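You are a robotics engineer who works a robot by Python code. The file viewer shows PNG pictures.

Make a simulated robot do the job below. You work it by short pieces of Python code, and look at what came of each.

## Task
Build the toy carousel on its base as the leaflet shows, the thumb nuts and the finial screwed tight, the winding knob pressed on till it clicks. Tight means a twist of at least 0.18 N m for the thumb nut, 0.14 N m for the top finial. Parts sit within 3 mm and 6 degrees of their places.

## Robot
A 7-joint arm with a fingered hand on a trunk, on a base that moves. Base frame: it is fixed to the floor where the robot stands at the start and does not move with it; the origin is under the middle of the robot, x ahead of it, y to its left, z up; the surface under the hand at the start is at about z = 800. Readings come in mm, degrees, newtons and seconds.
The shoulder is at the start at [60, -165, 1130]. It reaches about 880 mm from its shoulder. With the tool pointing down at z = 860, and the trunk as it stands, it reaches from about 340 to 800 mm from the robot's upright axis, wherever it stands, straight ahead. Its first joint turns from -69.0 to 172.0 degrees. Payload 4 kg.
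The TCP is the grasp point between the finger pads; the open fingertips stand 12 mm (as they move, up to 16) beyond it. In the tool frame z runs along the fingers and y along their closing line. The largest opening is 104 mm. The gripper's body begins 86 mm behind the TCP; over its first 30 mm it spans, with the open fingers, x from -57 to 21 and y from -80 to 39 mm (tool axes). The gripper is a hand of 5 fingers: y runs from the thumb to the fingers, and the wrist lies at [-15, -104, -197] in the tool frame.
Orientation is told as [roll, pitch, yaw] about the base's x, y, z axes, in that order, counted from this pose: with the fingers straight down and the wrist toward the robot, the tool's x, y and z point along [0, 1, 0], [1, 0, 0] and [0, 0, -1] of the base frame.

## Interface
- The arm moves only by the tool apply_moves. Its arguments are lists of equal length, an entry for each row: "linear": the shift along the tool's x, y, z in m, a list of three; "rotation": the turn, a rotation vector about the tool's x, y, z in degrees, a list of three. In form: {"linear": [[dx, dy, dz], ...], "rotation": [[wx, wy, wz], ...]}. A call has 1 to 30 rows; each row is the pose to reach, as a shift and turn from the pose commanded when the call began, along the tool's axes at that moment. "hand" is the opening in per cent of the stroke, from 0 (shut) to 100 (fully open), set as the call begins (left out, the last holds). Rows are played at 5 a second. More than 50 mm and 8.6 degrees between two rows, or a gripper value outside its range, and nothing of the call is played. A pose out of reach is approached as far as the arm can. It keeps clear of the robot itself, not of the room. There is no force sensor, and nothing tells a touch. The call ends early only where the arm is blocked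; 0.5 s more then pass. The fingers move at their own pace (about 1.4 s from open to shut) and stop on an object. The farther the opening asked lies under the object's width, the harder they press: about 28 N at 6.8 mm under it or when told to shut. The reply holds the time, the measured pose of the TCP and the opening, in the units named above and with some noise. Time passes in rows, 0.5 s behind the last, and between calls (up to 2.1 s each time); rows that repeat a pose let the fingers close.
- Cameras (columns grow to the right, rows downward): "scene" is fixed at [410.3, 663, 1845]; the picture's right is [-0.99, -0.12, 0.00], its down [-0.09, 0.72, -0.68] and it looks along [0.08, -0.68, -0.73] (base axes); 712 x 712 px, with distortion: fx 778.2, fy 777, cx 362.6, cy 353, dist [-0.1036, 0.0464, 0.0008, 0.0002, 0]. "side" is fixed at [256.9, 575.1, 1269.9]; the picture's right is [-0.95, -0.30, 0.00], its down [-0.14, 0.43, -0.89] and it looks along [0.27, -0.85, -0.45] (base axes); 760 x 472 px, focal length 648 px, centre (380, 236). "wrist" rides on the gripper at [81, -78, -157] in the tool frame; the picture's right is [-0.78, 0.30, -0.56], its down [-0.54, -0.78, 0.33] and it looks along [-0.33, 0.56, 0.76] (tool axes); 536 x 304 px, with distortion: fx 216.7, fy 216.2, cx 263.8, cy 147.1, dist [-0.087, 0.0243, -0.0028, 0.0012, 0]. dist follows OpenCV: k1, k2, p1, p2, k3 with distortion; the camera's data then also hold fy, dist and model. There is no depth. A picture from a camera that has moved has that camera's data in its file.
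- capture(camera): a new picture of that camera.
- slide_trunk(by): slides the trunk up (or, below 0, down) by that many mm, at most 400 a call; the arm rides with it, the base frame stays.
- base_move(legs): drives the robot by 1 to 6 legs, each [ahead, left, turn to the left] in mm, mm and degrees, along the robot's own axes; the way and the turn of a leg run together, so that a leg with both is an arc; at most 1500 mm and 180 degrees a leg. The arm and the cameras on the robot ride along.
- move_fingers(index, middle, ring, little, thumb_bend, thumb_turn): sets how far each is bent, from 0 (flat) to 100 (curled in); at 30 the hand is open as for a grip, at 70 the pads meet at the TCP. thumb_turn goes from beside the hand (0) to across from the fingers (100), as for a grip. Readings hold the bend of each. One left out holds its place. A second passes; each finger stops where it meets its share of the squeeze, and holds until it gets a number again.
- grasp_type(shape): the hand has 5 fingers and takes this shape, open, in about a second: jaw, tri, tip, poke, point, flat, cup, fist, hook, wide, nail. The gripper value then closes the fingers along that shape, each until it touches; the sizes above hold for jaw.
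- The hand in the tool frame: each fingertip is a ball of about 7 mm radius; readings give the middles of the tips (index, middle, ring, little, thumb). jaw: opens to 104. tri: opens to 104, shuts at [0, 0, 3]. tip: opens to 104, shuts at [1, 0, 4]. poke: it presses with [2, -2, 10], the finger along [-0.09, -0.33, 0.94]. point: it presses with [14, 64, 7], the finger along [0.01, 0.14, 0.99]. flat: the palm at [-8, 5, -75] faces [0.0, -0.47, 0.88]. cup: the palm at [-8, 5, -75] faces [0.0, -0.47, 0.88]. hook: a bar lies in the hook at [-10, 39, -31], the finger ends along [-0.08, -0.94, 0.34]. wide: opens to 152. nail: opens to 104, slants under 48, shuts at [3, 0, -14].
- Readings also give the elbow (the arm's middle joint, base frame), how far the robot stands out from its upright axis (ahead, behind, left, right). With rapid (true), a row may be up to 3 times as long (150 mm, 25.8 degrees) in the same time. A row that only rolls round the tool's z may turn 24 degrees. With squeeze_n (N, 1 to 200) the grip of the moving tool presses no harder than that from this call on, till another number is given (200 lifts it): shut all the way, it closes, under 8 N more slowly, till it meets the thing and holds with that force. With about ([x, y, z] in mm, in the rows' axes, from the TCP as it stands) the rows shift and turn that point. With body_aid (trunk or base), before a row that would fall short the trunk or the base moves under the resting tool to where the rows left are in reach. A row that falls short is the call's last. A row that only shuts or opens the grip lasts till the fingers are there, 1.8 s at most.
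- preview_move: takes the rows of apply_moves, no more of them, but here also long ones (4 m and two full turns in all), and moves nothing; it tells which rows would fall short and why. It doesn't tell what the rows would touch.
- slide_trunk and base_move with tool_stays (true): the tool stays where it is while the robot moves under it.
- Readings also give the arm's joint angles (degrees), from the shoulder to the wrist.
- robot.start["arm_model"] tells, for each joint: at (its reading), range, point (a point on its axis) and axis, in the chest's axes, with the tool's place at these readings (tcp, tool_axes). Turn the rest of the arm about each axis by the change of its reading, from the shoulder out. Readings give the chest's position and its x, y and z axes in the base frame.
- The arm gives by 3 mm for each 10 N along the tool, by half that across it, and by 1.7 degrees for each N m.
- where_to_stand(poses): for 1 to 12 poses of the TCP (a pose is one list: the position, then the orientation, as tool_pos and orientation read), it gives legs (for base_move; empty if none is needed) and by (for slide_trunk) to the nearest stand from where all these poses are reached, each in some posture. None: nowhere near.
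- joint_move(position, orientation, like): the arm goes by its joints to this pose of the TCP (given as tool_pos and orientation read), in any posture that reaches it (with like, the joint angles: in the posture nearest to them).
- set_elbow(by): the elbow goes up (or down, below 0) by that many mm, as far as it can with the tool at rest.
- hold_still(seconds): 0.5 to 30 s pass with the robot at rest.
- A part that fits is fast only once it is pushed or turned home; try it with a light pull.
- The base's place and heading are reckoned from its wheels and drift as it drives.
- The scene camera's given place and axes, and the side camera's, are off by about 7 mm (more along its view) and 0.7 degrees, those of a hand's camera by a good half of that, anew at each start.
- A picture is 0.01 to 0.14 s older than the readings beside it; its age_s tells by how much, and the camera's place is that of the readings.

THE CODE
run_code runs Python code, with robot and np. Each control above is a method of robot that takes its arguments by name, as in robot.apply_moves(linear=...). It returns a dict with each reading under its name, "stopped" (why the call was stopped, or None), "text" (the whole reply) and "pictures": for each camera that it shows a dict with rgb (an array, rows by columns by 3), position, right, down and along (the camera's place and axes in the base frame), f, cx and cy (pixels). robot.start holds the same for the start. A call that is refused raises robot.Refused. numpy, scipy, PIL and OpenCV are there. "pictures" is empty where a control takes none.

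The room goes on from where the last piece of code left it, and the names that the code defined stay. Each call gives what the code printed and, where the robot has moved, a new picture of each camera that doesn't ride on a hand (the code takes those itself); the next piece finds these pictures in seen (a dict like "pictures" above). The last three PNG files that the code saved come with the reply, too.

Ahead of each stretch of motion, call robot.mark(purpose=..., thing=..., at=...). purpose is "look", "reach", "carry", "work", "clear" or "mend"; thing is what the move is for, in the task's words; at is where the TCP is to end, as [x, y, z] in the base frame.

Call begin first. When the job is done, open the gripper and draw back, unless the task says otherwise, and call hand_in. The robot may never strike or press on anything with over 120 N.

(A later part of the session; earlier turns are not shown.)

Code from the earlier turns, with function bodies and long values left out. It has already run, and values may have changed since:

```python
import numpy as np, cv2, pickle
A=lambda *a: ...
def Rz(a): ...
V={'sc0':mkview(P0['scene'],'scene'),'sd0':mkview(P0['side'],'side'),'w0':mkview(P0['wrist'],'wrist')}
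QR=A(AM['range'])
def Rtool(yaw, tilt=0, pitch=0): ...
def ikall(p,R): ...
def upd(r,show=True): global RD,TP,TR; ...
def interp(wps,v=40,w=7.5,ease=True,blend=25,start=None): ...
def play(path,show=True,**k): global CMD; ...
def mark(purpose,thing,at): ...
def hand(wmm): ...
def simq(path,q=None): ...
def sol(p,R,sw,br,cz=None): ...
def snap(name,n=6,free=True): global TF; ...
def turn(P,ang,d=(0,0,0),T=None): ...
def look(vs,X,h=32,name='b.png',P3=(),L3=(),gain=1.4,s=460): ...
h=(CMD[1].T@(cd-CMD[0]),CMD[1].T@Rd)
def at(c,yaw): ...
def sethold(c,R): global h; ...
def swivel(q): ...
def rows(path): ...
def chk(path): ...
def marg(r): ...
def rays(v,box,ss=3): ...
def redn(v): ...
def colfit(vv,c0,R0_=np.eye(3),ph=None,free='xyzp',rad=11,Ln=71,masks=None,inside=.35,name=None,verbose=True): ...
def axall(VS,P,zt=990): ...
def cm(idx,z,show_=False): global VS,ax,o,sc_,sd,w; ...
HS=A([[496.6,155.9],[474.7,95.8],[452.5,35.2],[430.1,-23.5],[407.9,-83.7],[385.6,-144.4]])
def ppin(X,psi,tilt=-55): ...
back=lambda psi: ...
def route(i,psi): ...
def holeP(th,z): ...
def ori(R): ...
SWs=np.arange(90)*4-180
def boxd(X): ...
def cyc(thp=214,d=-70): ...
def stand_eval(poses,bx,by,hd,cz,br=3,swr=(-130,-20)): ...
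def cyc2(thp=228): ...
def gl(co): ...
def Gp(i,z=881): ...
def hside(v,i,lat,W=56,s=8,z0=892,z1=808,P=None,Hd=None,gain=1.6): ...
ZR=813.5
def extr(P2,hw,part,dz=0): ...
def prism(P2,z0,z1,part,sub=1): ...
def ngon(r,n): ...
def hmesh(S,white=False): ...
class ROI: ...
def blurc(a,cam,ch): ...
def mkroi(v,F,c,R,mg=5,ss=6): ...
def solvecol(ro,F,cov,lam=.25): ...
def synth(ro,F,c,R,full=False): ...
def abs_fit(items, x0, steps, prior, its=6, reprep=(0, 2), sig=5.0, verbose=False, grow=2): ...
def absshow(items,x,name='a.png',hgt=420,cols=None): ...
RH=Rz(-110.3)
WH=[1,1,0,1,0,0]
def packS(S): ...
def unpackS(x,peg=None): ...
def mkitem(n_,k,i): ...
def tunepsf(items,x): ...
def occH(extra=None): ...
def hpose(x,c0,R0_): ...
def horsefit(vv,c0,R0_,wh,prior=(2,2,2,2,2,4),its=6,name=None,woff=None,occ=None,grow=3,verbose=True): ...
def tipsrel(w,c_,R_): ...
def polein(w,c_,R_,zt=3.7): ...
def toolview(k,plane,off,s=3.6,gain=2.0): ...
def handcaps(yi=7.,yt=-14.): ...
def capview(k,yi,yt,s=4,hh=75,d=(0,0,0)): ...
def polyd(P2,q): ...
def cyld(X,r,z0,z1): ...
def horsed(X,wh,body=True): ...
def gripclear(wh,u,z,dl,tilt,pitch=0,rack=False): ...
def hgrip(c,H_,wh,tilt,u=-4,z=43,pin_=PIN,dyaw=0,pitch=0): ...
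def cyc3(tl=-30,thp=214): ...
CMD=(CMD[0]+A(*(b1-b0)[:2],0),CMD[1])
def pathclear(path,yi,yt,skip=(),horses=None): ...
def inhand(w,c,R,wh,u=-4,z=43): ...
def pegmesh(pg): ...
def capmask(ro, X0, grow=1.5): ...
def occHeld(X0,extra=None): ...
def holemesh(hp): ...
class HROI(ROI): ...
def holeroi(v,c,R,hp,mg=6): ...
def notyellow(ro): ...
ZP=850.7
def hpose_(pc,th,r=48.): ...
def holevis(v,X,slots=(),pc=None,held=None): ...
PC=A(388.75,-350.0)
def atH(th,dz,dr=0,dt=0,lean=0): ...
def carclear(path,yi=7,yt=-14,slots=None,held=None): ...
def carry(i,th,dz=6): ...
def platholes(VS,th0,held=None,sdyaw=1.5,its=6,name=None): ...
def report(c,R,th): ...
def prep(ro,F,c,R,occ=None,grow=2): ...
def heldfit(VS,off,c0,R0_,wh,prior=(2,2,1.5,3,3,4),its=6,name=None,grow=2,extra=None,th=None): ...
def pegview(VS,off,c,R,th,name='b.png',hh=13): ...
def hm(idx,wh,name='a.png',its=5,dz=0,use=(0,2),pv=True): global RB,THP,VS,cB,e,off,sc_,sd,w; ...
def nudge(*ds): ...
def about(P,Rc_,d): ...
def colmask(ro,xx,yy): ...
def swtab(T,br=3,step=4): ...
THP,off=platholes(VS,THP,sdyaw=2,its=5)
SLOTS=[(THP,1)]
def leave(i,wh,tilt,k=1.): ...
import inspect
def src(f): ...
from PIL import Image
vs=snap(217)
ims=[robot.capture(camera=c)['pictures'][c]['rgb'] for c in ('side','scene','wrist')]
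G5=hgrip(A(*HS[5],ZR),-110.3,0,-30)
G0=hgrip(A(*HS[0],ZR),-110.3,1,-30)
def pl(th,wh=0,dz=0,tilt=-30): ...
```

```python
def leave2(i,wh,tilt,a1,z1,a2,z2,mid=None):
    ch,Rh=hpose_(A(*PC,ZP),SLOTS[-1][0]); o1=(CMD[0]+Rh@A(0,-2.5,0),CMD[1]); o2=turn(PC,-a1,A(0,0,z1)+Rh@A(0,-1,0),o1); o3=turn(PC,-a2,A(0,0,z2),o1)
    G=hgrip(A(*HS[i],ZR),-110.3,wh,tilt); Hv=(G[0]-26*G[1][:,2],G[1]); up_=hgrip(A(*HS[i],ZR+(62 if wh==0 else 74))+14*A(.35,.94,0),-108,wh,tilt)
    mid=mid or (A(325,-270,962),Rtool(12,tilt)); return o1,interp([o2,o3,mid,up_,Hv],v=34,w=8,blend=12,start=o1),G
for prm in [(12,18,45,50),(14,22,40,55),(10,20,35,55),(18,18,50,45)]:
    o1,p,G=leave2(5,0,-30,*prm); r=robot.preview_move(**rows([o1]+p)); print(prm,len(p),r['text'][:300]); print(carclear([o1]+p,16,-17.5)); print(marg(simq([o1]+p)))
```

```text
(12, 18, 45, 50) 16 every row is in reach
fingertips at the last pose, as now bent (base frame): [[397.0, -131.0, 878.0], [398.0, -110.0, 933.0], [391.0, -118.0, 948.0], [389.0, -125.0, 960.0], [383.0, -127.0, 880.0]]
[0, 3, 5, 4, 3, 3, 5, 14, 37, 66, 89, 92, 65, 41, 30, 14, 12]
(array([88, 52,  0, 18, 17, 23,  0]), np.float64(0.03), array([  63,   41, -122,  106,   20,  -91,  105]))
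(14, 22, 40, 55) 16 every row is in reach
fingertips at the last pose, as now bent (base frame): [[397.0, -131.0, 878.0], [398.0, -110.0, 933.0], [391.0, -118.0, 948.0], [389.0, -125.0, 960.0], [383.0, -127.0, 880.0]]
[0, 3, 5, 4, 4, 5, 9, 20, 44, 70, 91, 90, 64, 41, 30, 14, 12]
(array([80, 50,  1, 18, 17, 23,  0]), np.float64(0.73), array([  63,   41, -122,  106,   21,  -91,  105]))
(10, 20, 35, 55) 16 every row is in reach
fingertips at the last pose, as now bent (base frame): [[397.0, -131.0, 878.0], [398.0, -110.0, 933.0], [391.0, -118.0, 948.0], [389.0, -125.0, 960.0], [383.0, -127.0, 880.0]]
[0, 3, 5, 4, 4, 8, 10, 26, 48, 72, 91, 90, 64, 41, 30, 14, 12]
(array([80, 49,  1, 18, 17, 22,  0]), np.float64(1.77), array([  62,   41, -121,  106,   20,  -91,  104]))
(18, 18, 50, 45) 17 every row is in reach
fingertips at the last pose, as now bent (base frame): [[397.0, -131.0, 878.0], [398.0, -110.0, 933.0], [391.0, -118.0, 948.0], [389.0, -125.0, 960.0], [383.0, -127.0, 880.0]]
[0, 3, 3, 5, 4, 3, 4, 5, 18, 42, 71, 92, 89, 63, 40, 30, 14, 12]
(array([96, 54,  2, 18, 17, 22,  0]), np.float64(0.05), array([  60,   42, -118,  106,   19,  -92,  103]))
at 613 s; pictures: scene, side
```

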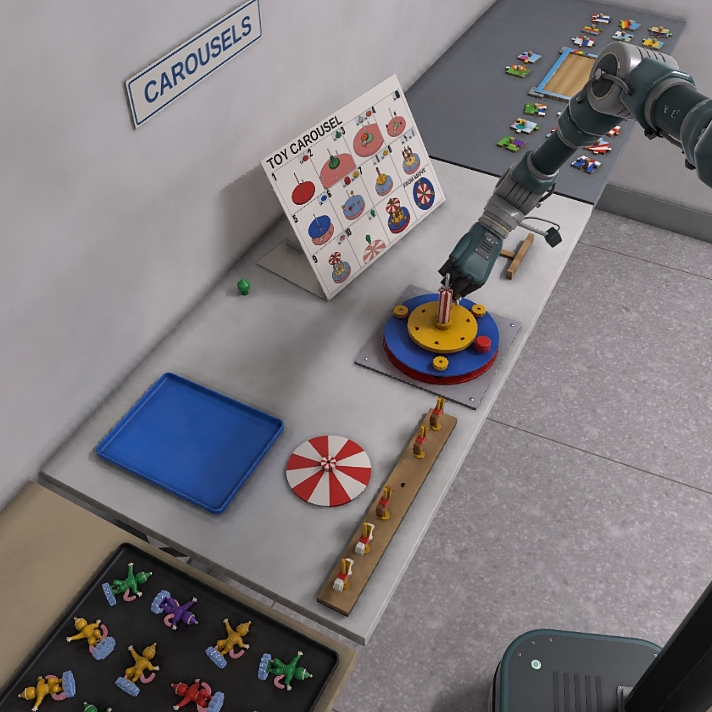

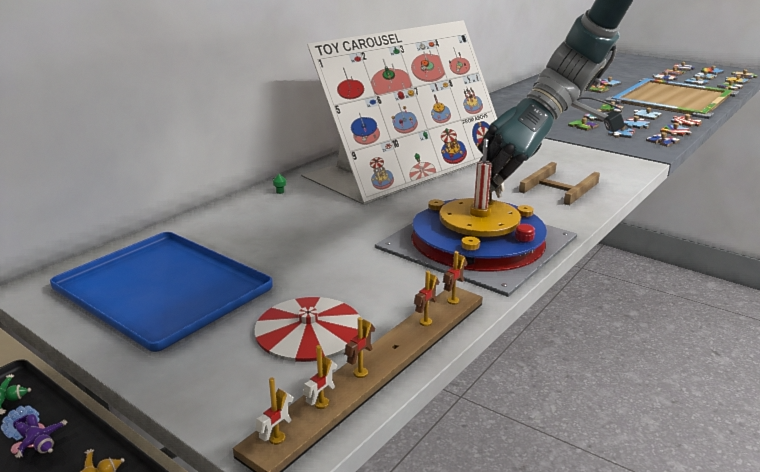

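```python
def cardet(path,yi,yt,slots=None):
    C_=handcaps(yi,yt); pc=A(*PC,ZP); slots=SLOTS if slots is None else slots; nm='ITMRLP'
    for p_,R_ in path:
        P_=C_[:,:3]@R_.T+p_; r=C_[:,3]; o={'col':cyld(P_-pc,11,0,84),'axle':cyld(P_-pc,3,0,122.5)}
        for th,wh in slots: c,R=hpose_(pc,th); o['h%d'%th]=horsed((P_-c)@R,wh)
        print(np.round(p_),{k:(round(float((d-r).min()),1),nm[int(C_[np.argmin(d-r),4])],round(C_[np.argmin(d-r),5])) for k,d in o.items()})
o1,p,G=leave2(5,0,-30,14,22,40,55); cardet([CMD],7,-14); cardet([o1]+p[:8],16,-17.5)
print(hand(25),hand(20),[ (k,V[k]['tips'][[0,4]].tolist()) for k in list(V)[-60:] if k[0]=='w'])
```

```text
[ 381. -394.  883.] {'col': (6.8, 'M', 99), 'axle': (11.7, 'R', 99), 'h259': (-2.9, 'T', 0)}
[ 381. -396.  883.] {'col': (4.5, 'I', 20), 'axle': (12.5, 'I', 20), 'h259': (-0.1, 'M', 99)}
[ 378. -395.  889.] {'col': (4.5, 'I', 20), 'axle': (12.5, 'I', 20), 'h259': (3.0, 'T', 0)}
[ 372. -394.  901.] {'col': (5.0, 'I', 23), 'axle': (13.0, 'I', 23), 'h259': (7.8, 'T', 0)}
[ 366. -391.  912.] {'col': (4.3, 'I', 23), 'axle': (12.3, 'I', 23), 'h259': (11.9, 'I', 0)}
[ 361. -387.  922.] {'col': (3.7, 'I', 20), 'axle': (11.7, 'I', 20), 'h259': (15.6, 'I', 0)}
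[ 356. -383.  932.] {'col': (5.0, 'I', 14), 'axle': (12.0, 'I', 20), 'h259': (19.9, 'I', 0)}
[ 350. -369.  941.] {'col': (8.5, 'I', 6), 'axle': (12.9, 'I', 14), 'h259': (34.8, 'I', 0)}
[ 343. -340.  947.] {'col': (20.4, 'I', 0), 'axle': (25.8, 'R', 99), 'h259': (63.0, 'I', 0)}
[ 335. -311.  953.] {'col': (43.9, 'I', 0), 'axle': (47.5, 'R', 99), 'h259': (91.3, 'I', 0)}
24.03846153846154 19.230769230769234 [('w198', [[2.4, 0.4, 2.5], [-1.1, -5.3, 3.6]]), ('w199', [[0.3, 19.5, 3.5], [0.3, -20.7, 2.3]]), ('w200', [[0.3, 19.5, 3.5], [0.3, -20.7, 2.3]]), ('w201', [[1.1, 10.1, 3.7], [-0.2, -15.6, 3.0]]), ('w202', [[2.3, 6.4, 4.1], [-0.1, -15.7, 2.9]]), ('w203', [[2.3, 6.4, 4.1], [-0.1, -15.7, 2.9]]), ('w204', [[0.4, 6.8, 4.7], [-0.6, -12.9, 3.4]]), ('w205', [[0.4, 6.8, 4.7], [-0.6, -12.9, 3.4]]), ('w206', [[2.3, 7.4, 5.2], [-0.6, -12.9, 3.4]]), ('w207', [[0.5, 6.3, 3.9], [-0.6, -12.9, 3.4]]), ('w208', [[2.6, 7.2, 5.0], [-0.6, -12.9, 3.4]]), ('w209', [[1.7, 7.4, 3.5], [0.2, -13.4, 2.9]]), ('w210', [[1.7, 7.4, 3.5], [0.2, -13.4, 2.9]]), ('w211', [[0.9, 6.1, 3.2], [-0.5, -14.2, 3.0]]), ('w212', [[1.4, 7.0, 3.6], [-0.5, -14.2, 3.0]]), ('w213', [[1.4, 7.0, 3.6], [-0.5, -14.2, 3.0]]), ('w214', [[1.4, 7.0, 3.6], [-0.5, -14.2, 3.0]]), ('w215', [[1.6, 4.7, 3.2], [1.2, -11.1, 2.9]]), ('w216', [[1.6, 4.7, 3.2], [0.8, -10.8, 3.2]]), ('w217', [[1.6, 4.7, 3.2], [0.8, -10.8, 3.2]])]
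at 613 s; pictures: none, as the robot has not moved
```

```python
def cyc(i,wh,th0,th1,sw,tilt=-30):
    G=hgrip(A(*HS[i],ZR),-110.3,wh,tilt); q0,_=sol(G[0],G[1],sw,3)
    g=lambda c,H_:hgrip(c,H_,wh,tilt)
    wp=[g(A(*HS[i],897),-108),g(A(345,-215,917),-85),g(holeP(th0,ZP+56)+16*A(np.cos(np.radians(th0)),np.sin(np.radians(th0)),0),th0+90),g(holeP(th0,ZP),th0+90)]
    p1=interp(wp,v=32,w=6,blend=18,start=G); r1=simq(p1,q0); p2=[g(holeP(t,ZP),t+86) for t in np.arange(th0,th1+9,5)]; r2=simq(p2,r1[-1][0])
    o1=p2[-2]; p3=interp([turn(PC,-14,A(0,0,22),o1),turn(PC,-40,A(0,0,55),o1),(A(325,-270,962),Rtool(12,tilt)),hgrip(A(*HS[i],ZR+62),-108,wh,tilt)],v=34,w=8,blend=12,start=o1); r3=simq(p3,r2[-2][0])
    print(i,sw,'place',swivel(r1[-1][0]),marg(r1),'\n     drag',swivel(r2[-1][0]),marg(r2),'\n     back',swivel(r3[-1][0]),marg(r3))
for sw in (-116,-80,-60,-40): cyc(5,0,200,260,sw)
for sw in (-80,-60,-40): cyc(1,1,200,260,sw)
```

```text
5 -116 place -148 (array([ 81,  49,   0,  16, 124,  23,  63]), np.float64(0.05), array([  78,   83, -146,  102,  -40,  -36,  100])) 
     drag -159 (array([91, 62,  0, 41, 14, 64,  1]), np.float64(6.51), array([  72,   73, -145,   63, -150,  -51,  171])) 
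     back -104 (array([76, 49,  1, 18, 18, 21,  1]), np.float64(5.73), array([  63,   48, -117,  114,   17,  -94,   98]))
5 -80 place -140 (array([ 93,  53,  57,  16, 127,  16,  80]), np.float64(0.03), array([ 27,  86, -90, 102, -37, -32,  92])) 
     drag -156 (array([91, 60,  8, 41, 13, 65,  3]), np.float64(13.2), array([  67,   75, -139,   64, -151,  -50,  169])) 
     back -104 (array([75, 49,  0, 18, 17, 21,  3]), np.float64(10.97), array([  63,   48, -117,  114,   17,  -94,   98]))
5 -60 place -137 (array([ 59,  52,  90,  16, 128,  17,  79]), np.float64(0.04), array([ -6,  85, -55, 102, -35, -30,  87])) 
     drag -159 (array([57, 61,  1, 41, 14, 64,  1]), np.float64(6.52), array([  72,   73, -146,   63, -150,  -51,  171])) 
     back -104 (array([76, 49,  1, 18, 18, 21,  1]), np.float64(5.74), array([  63,   48, -117,  114,   17,  -94,   98]))
5 -40 place -110 (array([  2,  53, 113,  16, 141,  21, 108]), np.float64(0.05), array([-44,  67,  -1, 102, -10, -21,  42])) 
     drag -108 (array([ 20,  74, 126,  41, 127,  62, 129]), np.float64(0.01), array([-10,  70, -21,  63, -37,  53,  28])) 
     back 15 (array([  0,   1, 101,  18,   1,  56,  19]), np.float64(98.92), array([ -19,  -22,   32,  118, -163,   42,  129]))
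1 -80 place -147 (array([101,  28,  13,  18, 123,  10,  72]), np.float64(0.03), array([  65,   82, -134,  100,  -41,  -36,  100])) 
     drag -162 (array([98, 63,  0, 43, 16, 63,  0]), np.float64(0.05), array([  71,   71, -147,   60, -148,  -52,  172])) 
     back -87 (array([83, 30,  0, 17, 19, 14,  0]), np.float64(0.03), array([  61,    7, -107,   79,   31, -101,   94]))
1 -60 place -142 (array([102,  29,  46,  18, 125,   6,  77]), np.float64(0.03), array([  36,   84, -101,  100,  -39,  -33,   95])) 
     drag -161 (array([97, 62,  1, 43, 16, 63,  0]), np.float64(1.26), array([  70,   71, -146,   60, -148,  -52,  172])) 
     back -86 (array([83, 30,  1, 17, 19, 14,  0]), np.float64(0.03), array([  61,    7, -107,   79,   31, -101,   94]))
1 -40 place -138 (array([ 73,  26,  77,  18, 126,   6,  80]), np.float64(0.04), array([  7,  84, -70, 100, -38, -31,  90])) 
     drag -162 (array([71, 62,  1, 43, 16, 63,  0]), np.float64(1.26), array([  70,   71, -146,   60, -148,  -52,  172])) 
     back -87 (array([83, 30,  0, 17, 19, 14,  0]), np.float64(0.03), array([  61,    7, -107,   79,   31, -101,   94]))
at 613 s; pictures: none, as the robot has not moved
```

```python
def leave2(i,wh,tilt,a1=14,z1=22,a2=40,z2=55,mid=None,out=1.5):
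    ch,Rh=hpose_(A(*PC,ZP),SLOTS[-1][0]); o1=(CMD[0]+Rh@A(0,-out,.5),CMD[1]); o2=turn(PC,-a1,A(0,0,z1)+Rh@A(0,-2,0),o1); o3=turn(PC,-a2,A(0,0,z2)+Rh@A(-3,-4,0),o1)
    G=hgrip(A(*HS[i],ZR),-110.3,wh,tilt); Hv=(G[0]-26*G[1][:,2],G[1]); up_=hgrip(A(*HS[i],ZR+(62 if wh==0 else 74))+14*A(.35,.94,0),-108,wh,tilt)
    mid=mid or (A(325,-270,962),Rtool(12,tilt)); return o1,interp([o2,o3,mid,up_,Hv],v=34,w=8,blend=12,start=o1),G
o1,p,G=leave2(5,0,-30); print(carclear([o1]+p,17,-18.2)); chk([o1]+p)
mark('clear','white horse',p[5][0]); play([o1,o1]+p[:6],hand=hand(20))
vs=snap(218); look(vs,holeP(THP,890),55,'a.png')
```

```text
[0, 3, 4, 4, 5, 7, 11, 21, 44, 70, 91, 90, 63, 41, 30, 14, 12]
t 616.2 pos [ 347.  -370.2  943.5] ori [-30.5  -1.6  38.7] err [-0.71  1.01  2.54] [-0.17  0.12  0.09] w 19.8 cz 1399.9 q [  88   97 -144  101  -84  -13  120]
at 616 s; pictures: scene, side, a.png
```

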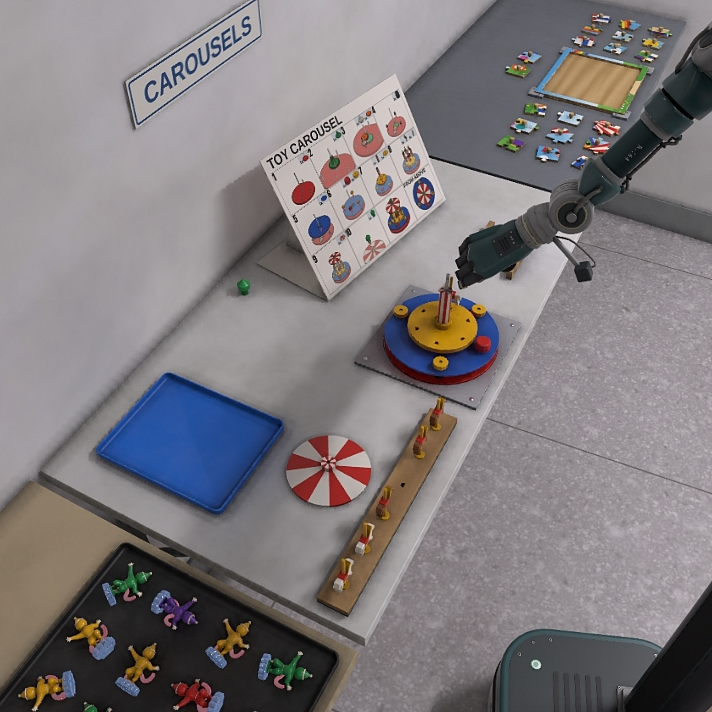

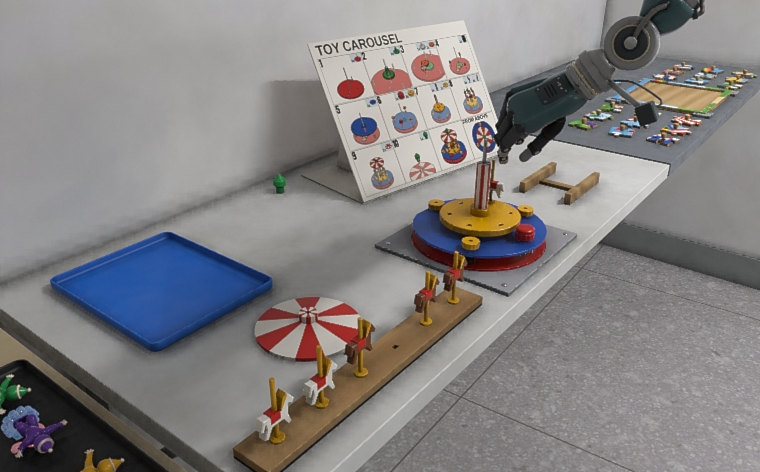

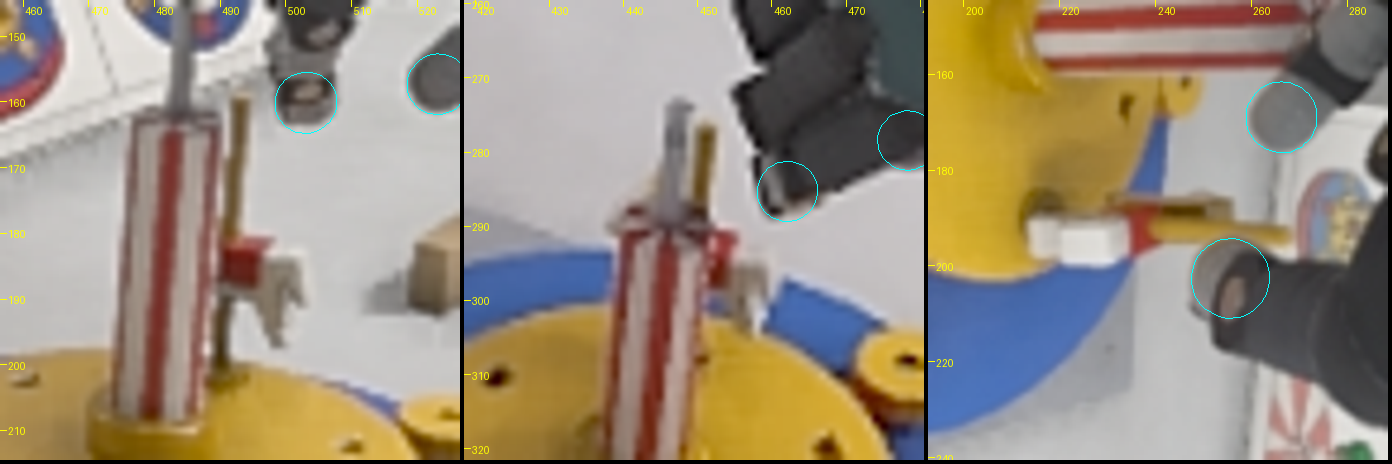

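```python
REF={'side':V['sd218'],'scene':V['sc218']}
def tohover(i,wh,tilt,mid=None):
    G=hgrip(A(*HS[i],ZR),-110.3,wh,tilt); Hv=(G[0]-26*G[1][:,2],G[1]); up_=hgrip(A(*HS[i],ZR+(62 if wh==0 else 74))+14*A(.35,.94,0),-108,wh,tilt)
    mid=mid or (A(325,-270,962),Rtool(12,tilt)); return interp([mid,up_,Hv],v=34,w=8,blend=12),G
p,G=tohover(5,0,-30); print(carclear(p,19.5,-20.7)); chk(p)
mark('reach','brown horse',G[0]); play(p,hand=hand(25))
sd,sc_,w=VS=snap(219)
c_,R_,_=horsefit([w],A(*HS[5],ZR),RH,0,prior=(3,3,1,0,0,0),name='a.png'); print(np.round(w['T'][0]-CMD[0],2))
look(VS,A(*HS[5],ZR+45),55)
```

```text
[11, 29, 53, 78, 95, 83, 59, 39, 31, 16, 14]
t 619.7 pos [ 393.9 -128.3  882.1] ori [-30.1   0.  -20.4] err [-0.93  0.65  0.48] [-0.09  0.03 -0.1 ] w 23.7 cz 1397.5 q [  53   44 -109  106   14  -94   97] 
horse [ 384.48 -143.39  812.74] lean [0. 0.] yaw -110.3 sd [0.03 0.19 0.14 0.   0.   0.  ]  [4.4]
[-0.29  0.08  0.3 ]
at 620 s; pictures: scene, side, a.png, b.png
```

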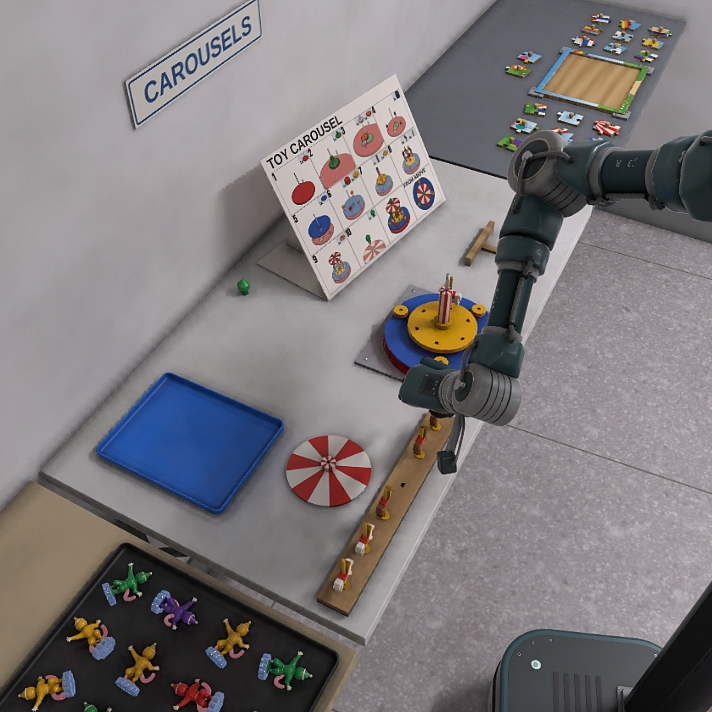

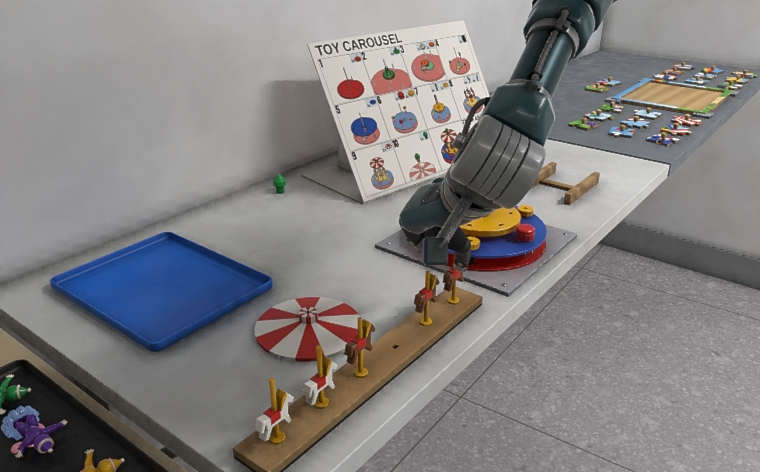

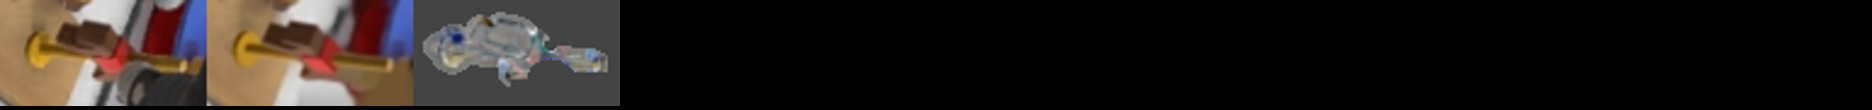

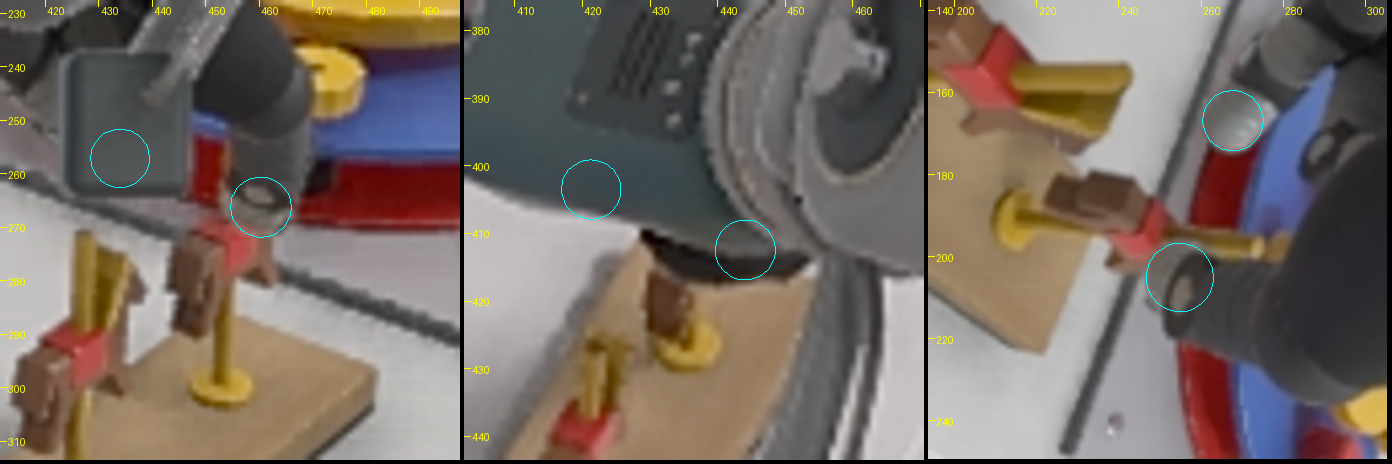

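```python
def godown(c_,wh,tilt,w):
    G=hgrip(c_-(w['T'][0]-CMD[0])+A(0,0,-.3),-110.3,wh,tilt); z=G[1][:,2]
    return G,[(G[0]-k*z,G[1]) for k in (19,10,3.5,0)]
G,p=godown(c_,0,-30,w); print(pathclear(p,19.5,-20.7)); chk(p)
play(p); play([G],hand=0,squeeze_n=12)
sd,sc_,w=VS=snap(220); print(RD['fingertips'],RD['bend'])
look(VS,A(*HS[5],ZR+45),45)
```

```text
5.5
t 620.9 pos [ 387.2 -140.1  858.7] ori [-30.1   0.1 -20.4] err [-2.29  0.12  0.96] [-0.06  0.13 -0.1 ] w 23.7 cz 1397.5 q [  50   44 -109  102   12  -91   98] 
t 622.4 pos [ 387.6 -140.1  858.9] ori [-30.1   0.  -20.4] err [-1.89  0.12  1.16] [-0.09  0.03 -0.1 ] w 7.1 cz 1397.5 q [  50   44 -109  102   12  -91   98] 
[[1.1, 9.1, 3.0], [-9.2, -3.1, -51.6], [-24.9, -7.0, -59.4], [-34.9, -8.5, -66.1], [0.2, -10.2, 1.7]] [68.0, 96.0, 98.0, 99.0, 67.0, 100.0]
at 622 s; pictures: scene, side, b.png
```

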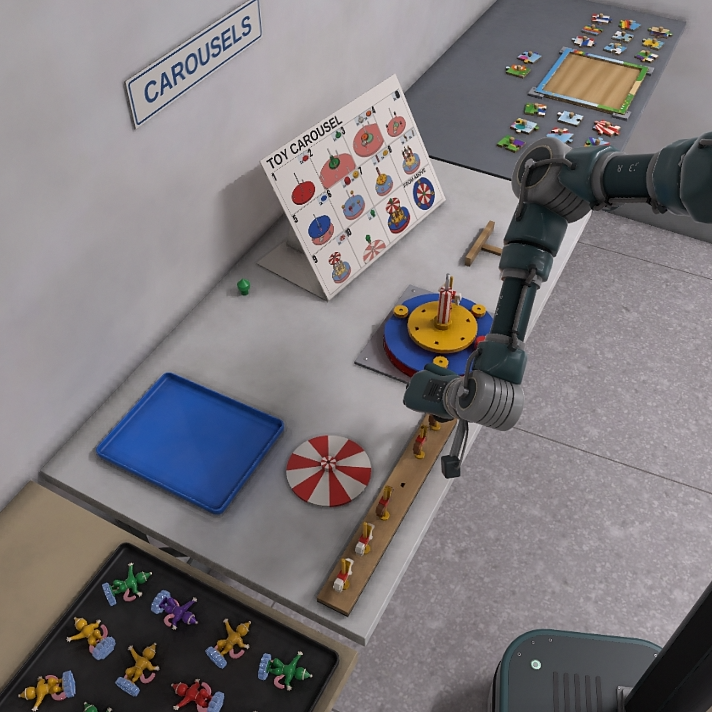

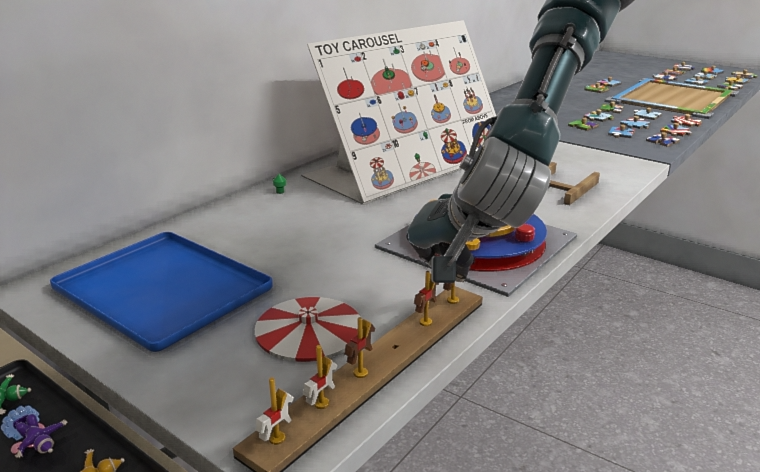

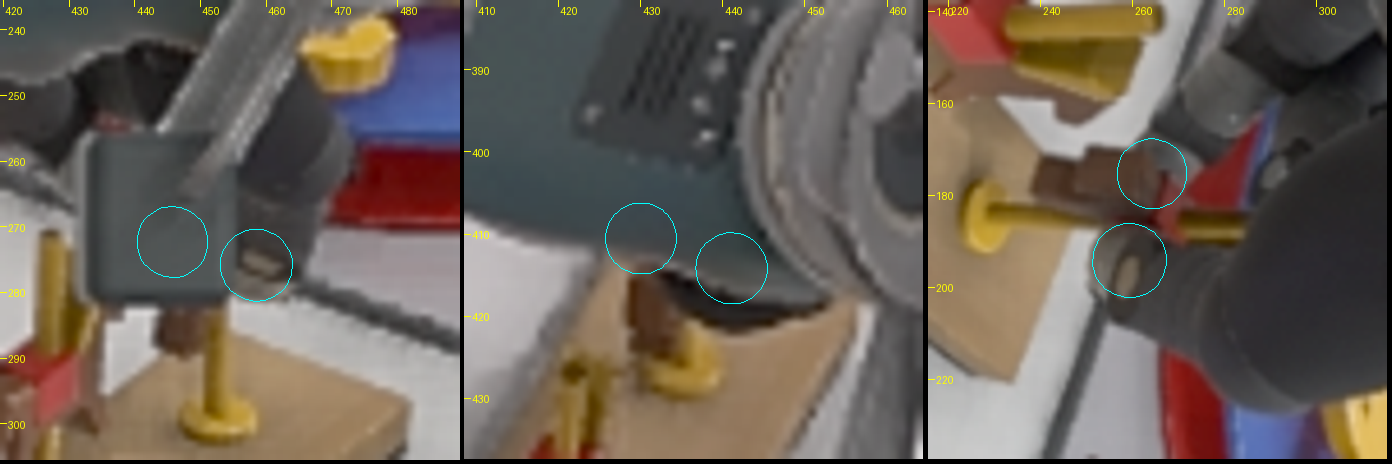

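```python
mark('carry','brown horse',holeP(199.9,894))
p=[(CMD[0]+A(0,0,z),CMD[1]) for z in (2,6,12,20,26)]; chk(p); play(p)
sd,sc_,w=VS=snap(221); print(RD['fingertips'][0],RD['fingertips'][4])
cp=A(*HS[5],ZR+26)+A(0,0,-1); X0=cp+A(0,0,43)
c,R,x=horsefit([sd,w],cp,RH,0,prior=(3,3,2,4,4,4),its=7,name='a.png',woff=(1.2,1.2,1.),occ=occHeld(X0))
print(inhand(w,c+x[6:],R,0)); look(VS,cp+A(0,0,35),50)
```

```text
t 623.9 pos [ 388.8 -140.7  883.9] ori [-30.1   0.  -20.4] err [-0.69 -0.48  0.16] [-0.09  0.03 -0.1 ] w 6.4 cz 1397.5 q [  52   46 -108  107   13  -93   96] 
[3.7, 8.3, 4.2] [0.2, -10.2, 1.7]
horse [ 383.27 -141.19  840.13] lean [ 5.59 -3.04] yaw -108.5 sd [0.13 0.49 0.31 0.12 0.16 0.3 ] woff [ 0.57  0.03 -0.19] [8.  4.8]
[1.4 0.2 0.8]
at 624 s; pictures: scene, side, a.png, b.png
```

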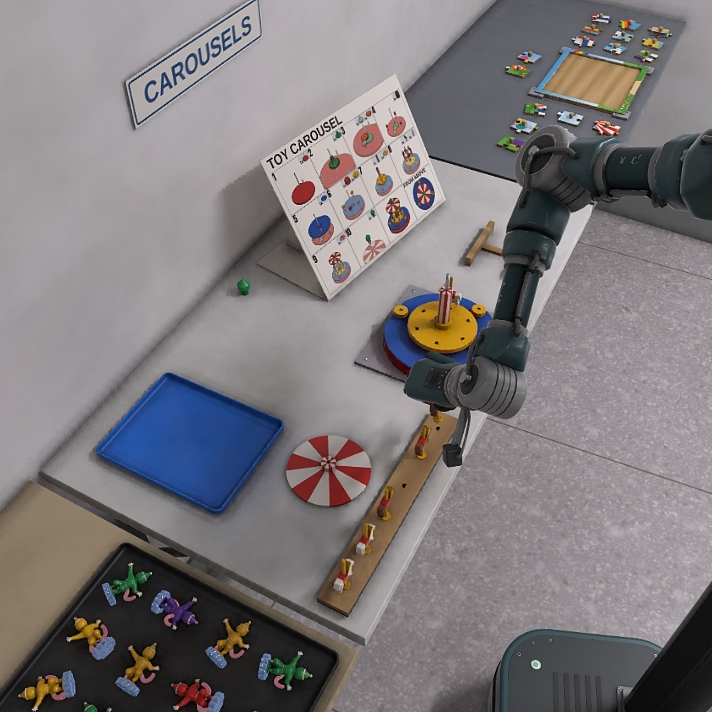

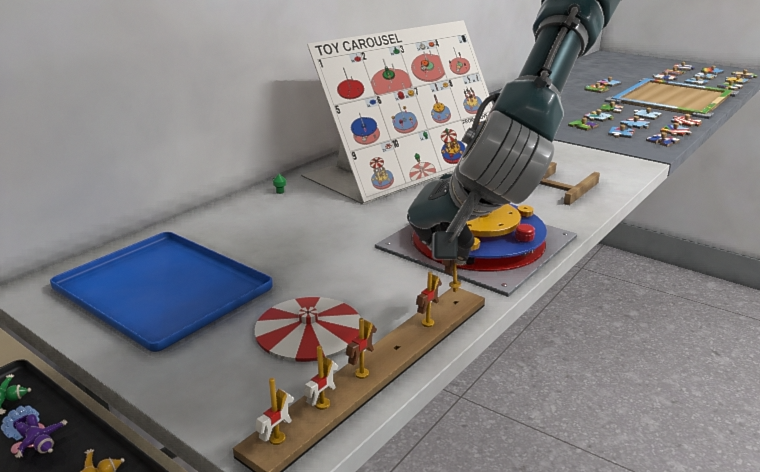

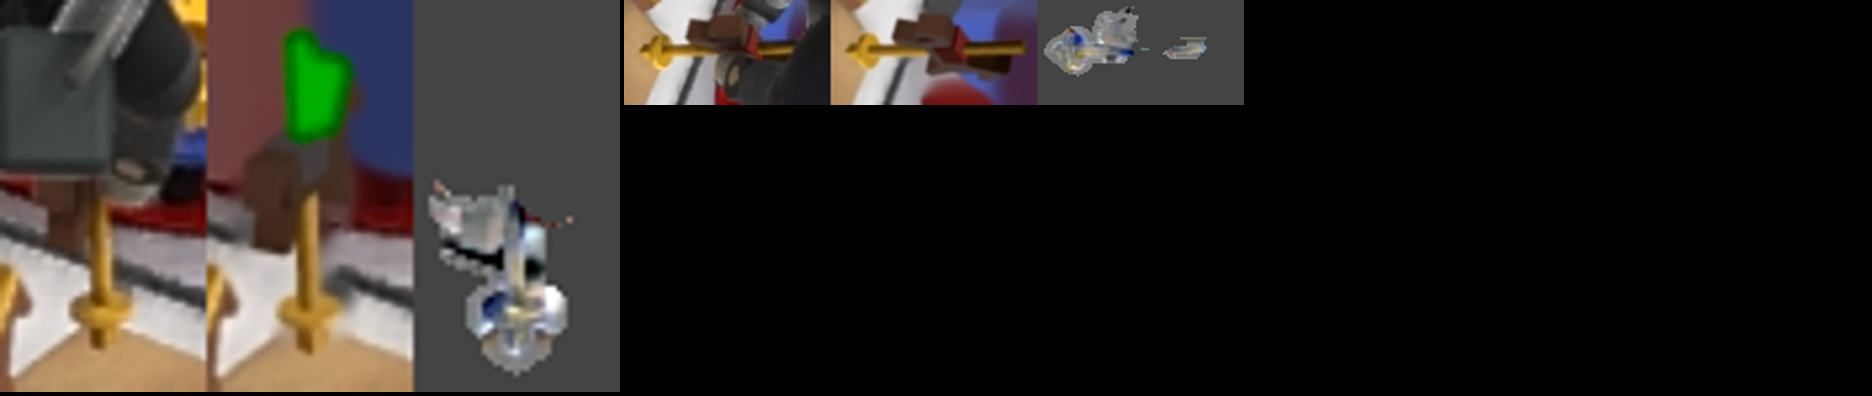

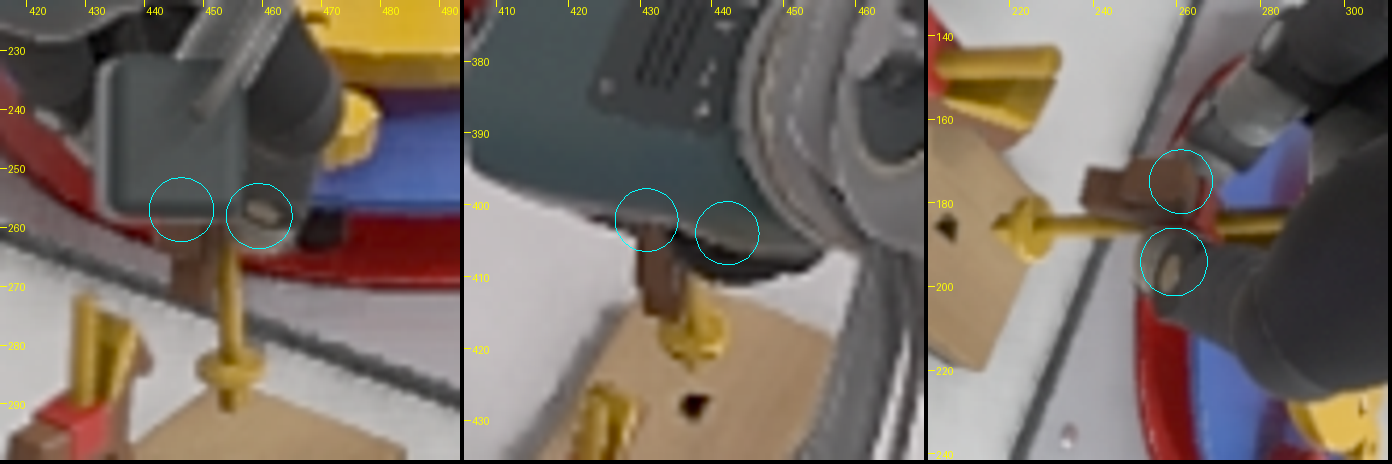

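```python
c6,R6,x6=c,R,x
for i in (0,1,2,4):
    for idx in (217,221):
        print(i,idx,end=' '); horsefit([V['sd%d'%idx],V['sc%d'%idx]],A(*HS[i],ZR),RH,WH[i],prior=(4,4,.5,0,0,3),its=7,occ=lambda ro:np.zeros(ro.im.shape[:2],bool))
print(HS)
```

```text
0 217 horse [496.7  155.78 813.94] lean [0. 0.] yaw -110.2 sd [0.03 0.05 0.06 0.   0.   0.09]  [4.1 4.7]
0 221 horse [496.35 156.19 813.93] lean [0. 0.] yaw -110.9 sd [0.03 0.05 0.05 0.   0.   0.09]  [4.2 4.7]
1 217 horse [474.38  95.97 814.12] lean [0. 0.] yaw -110.2 sd [0.03 0.05 0.06 0.   0.   0.11]  [5.1 5.2]
1 221 horse [473.48  96.13 813.76] lean [0. 0.] yaw -110.8 sd [0.03 0.06 0.07 0.   0.   0.11]  [4.8 5.3]
2 217 horse [452.31  35.47 813.68] lean [0. 0.] yaw -109.6 sd [0.04 0.08 0.07 0.   0.   0.14]  [4.1 4.9]
2 221 horse [450.77  35.95 813.45] lean [0. 0.] yaw -110.1 sd [0.04 0.08 0.07 0.   0.   0.13]  [4.  5.1]
4 217 horse [407.75 -84.55 813.61] lean [0. 0.] yaw -109.1 sd [0.04 0.1  0.08 0.   0.   0.14]  [4.4 5.7]
4 221 horse [404.79 -84.16 813.22] lean [0. 0.] yaw -109.6 sd [0.04 0.11 0.08 0.   0.   0.14]  [4.4 5.2]
[[ 496.6  155.9]
 [ 474.7   95.8]
 [ 452.5   35.2]
 [ 430.1  -23.5]
 [ 407.9  -83.7]
 [ 385.6 -144.4]]
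at 624 s; pictures: none, as the robot has not moved
```

```python
HS[0]=(496.3,156.3); HS[1]=(473.7,96.1); HS[2]=(450.9,35.8); HS[4]=(405.0,-83.6); HYAW=-110.9; RH=Rz(HYAW); RACK=[0,1,2,4]
sethold(c6+x6[6:]-(w['T'][0]-CMD[0]),R6); print(h)
THP=SLOTS[-1][0]-60
THP,off=platholes([V['sd218'],V['sc218'],V['w218']],THP,name='a.png')
def carryp(i,th,dz=7): return interp([at(A(*HS[i],0)+A(-6,2,899),-108),at(A(345,-215,917),-85),atH(th,48,16),atH(th,24,2),atH(th,dz,1)],v=32,w=6,blend=18)
p=carryp(5,THP); print(len(p),carclear(p,8,-11,held=0)); print(marg(simq(p))); chk(p)
```

```text
(array([19.9 , -4.38, 39.52]), array([[-0.86,  0.08, -0.51],
       [ 0.03,  0.99,  0.11],
       [ 0.52,  0.08, -0.85]]))
holes [4, 5, 5] yaw 200.05+-0.05 shift [-0.23 -0.2 ] woff [-0.39  1.06  1.15]
14 [26, 39, 55, 75, 80, 73, 66, 60, 55, 40, 37, 34, 15, 7]
(array([109,  52,  19,  16, 115,  13,  65]), np.float64(0.03), array([  59,   86, -128,  103,  -49,  -40,  107]))
at 624 s; pictures: scene, side, a.png
```

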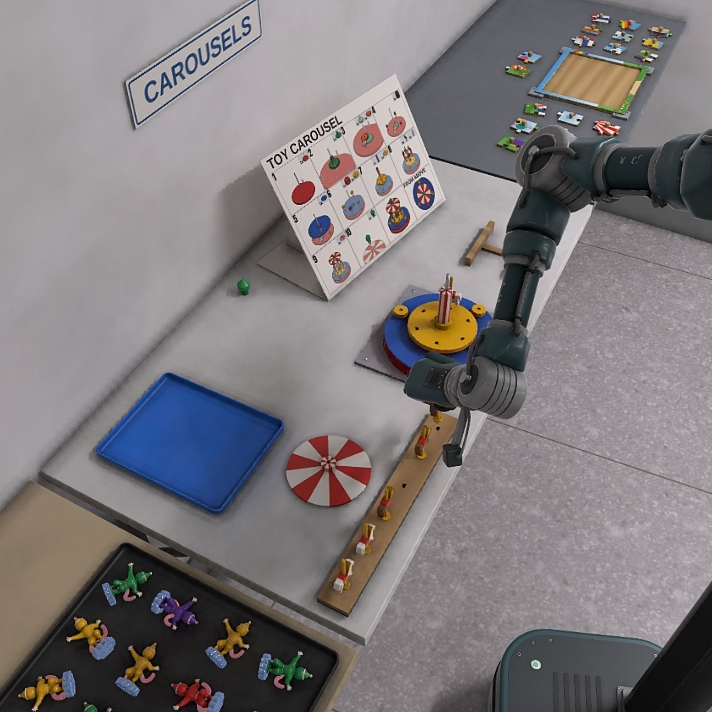

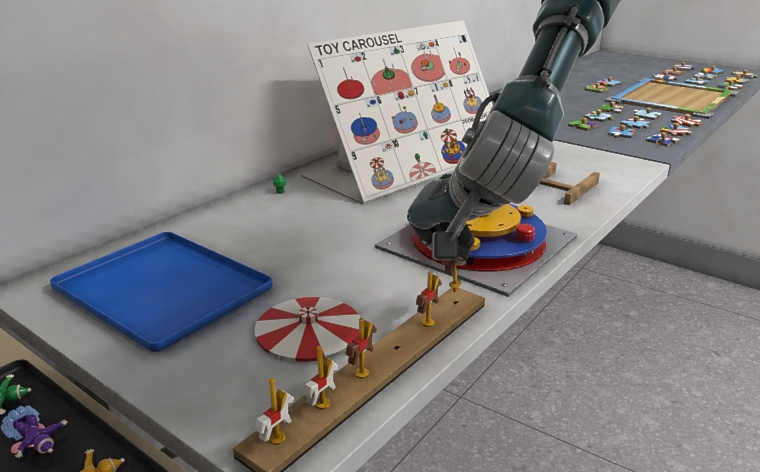

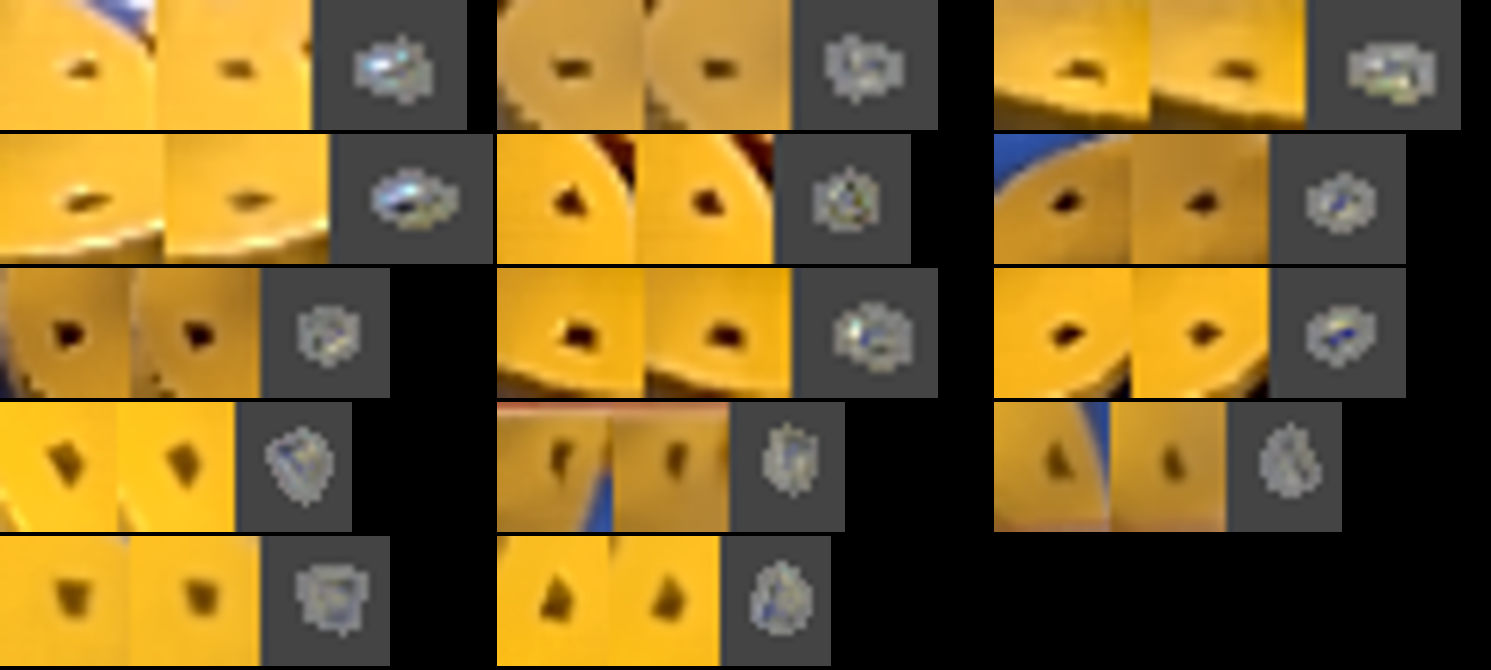

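```python
play(p); print(RD['fingertips'][0],RD['fingertips'][4])
VS=snap(222); sd,sc_,w=VS; cp=CMD[0]+CMD[1]@h[0]; Rp=CMD[1]@h[1]
THP,off=platholes(VS,THP,held=(cp,Rp,0),sdyaw=.7,its=5)
cB,RB,sd_,rm=heldfit([sd,w],off,cp,Rp,0,prior=(3,3,2,4,4,4),its=7,name='a.png',grow=3); e=report(cB,RB,THP); print(np.round(cB-cp,2),rm,np.round(sd_,2)); pegview(VS,off,cB,RB,THP)
look(VS,cB+A(0,0,25),55,'c.png')
```

```text
t 627.6 pos [ 339.9 -365.2  913.1] ori [-30.9  -6.1  18.1] err [-1.34 -1.31  2.46] [-0.05  0.21 -0.15] w 5.0 cz 1399.2 q [  55   87 -123  104  -48  -40  106] 
[0.4, 9.5, 3.8] [0.9, -9.9, 2.7]
holes [5, 4, 3] yaw 200.05+-0.07 shift [-0.2 -0.3] woff [-0.71  1.69  0.85]
tip {'fwd': 1.22, 'inw': 1.53, 'up': 9.82, 'lf': -3.52, 'li': -2.94, 'yaw': 5.63}
[2.2  0.06 2.79] [np.float64(5.539610743121054), np.float64(5.936608932120872)] [0.09 0.1  0.1  0.14 0.16 0.36]
at 628 s; pictures: scene, side, a.png, b.png, c.png
```

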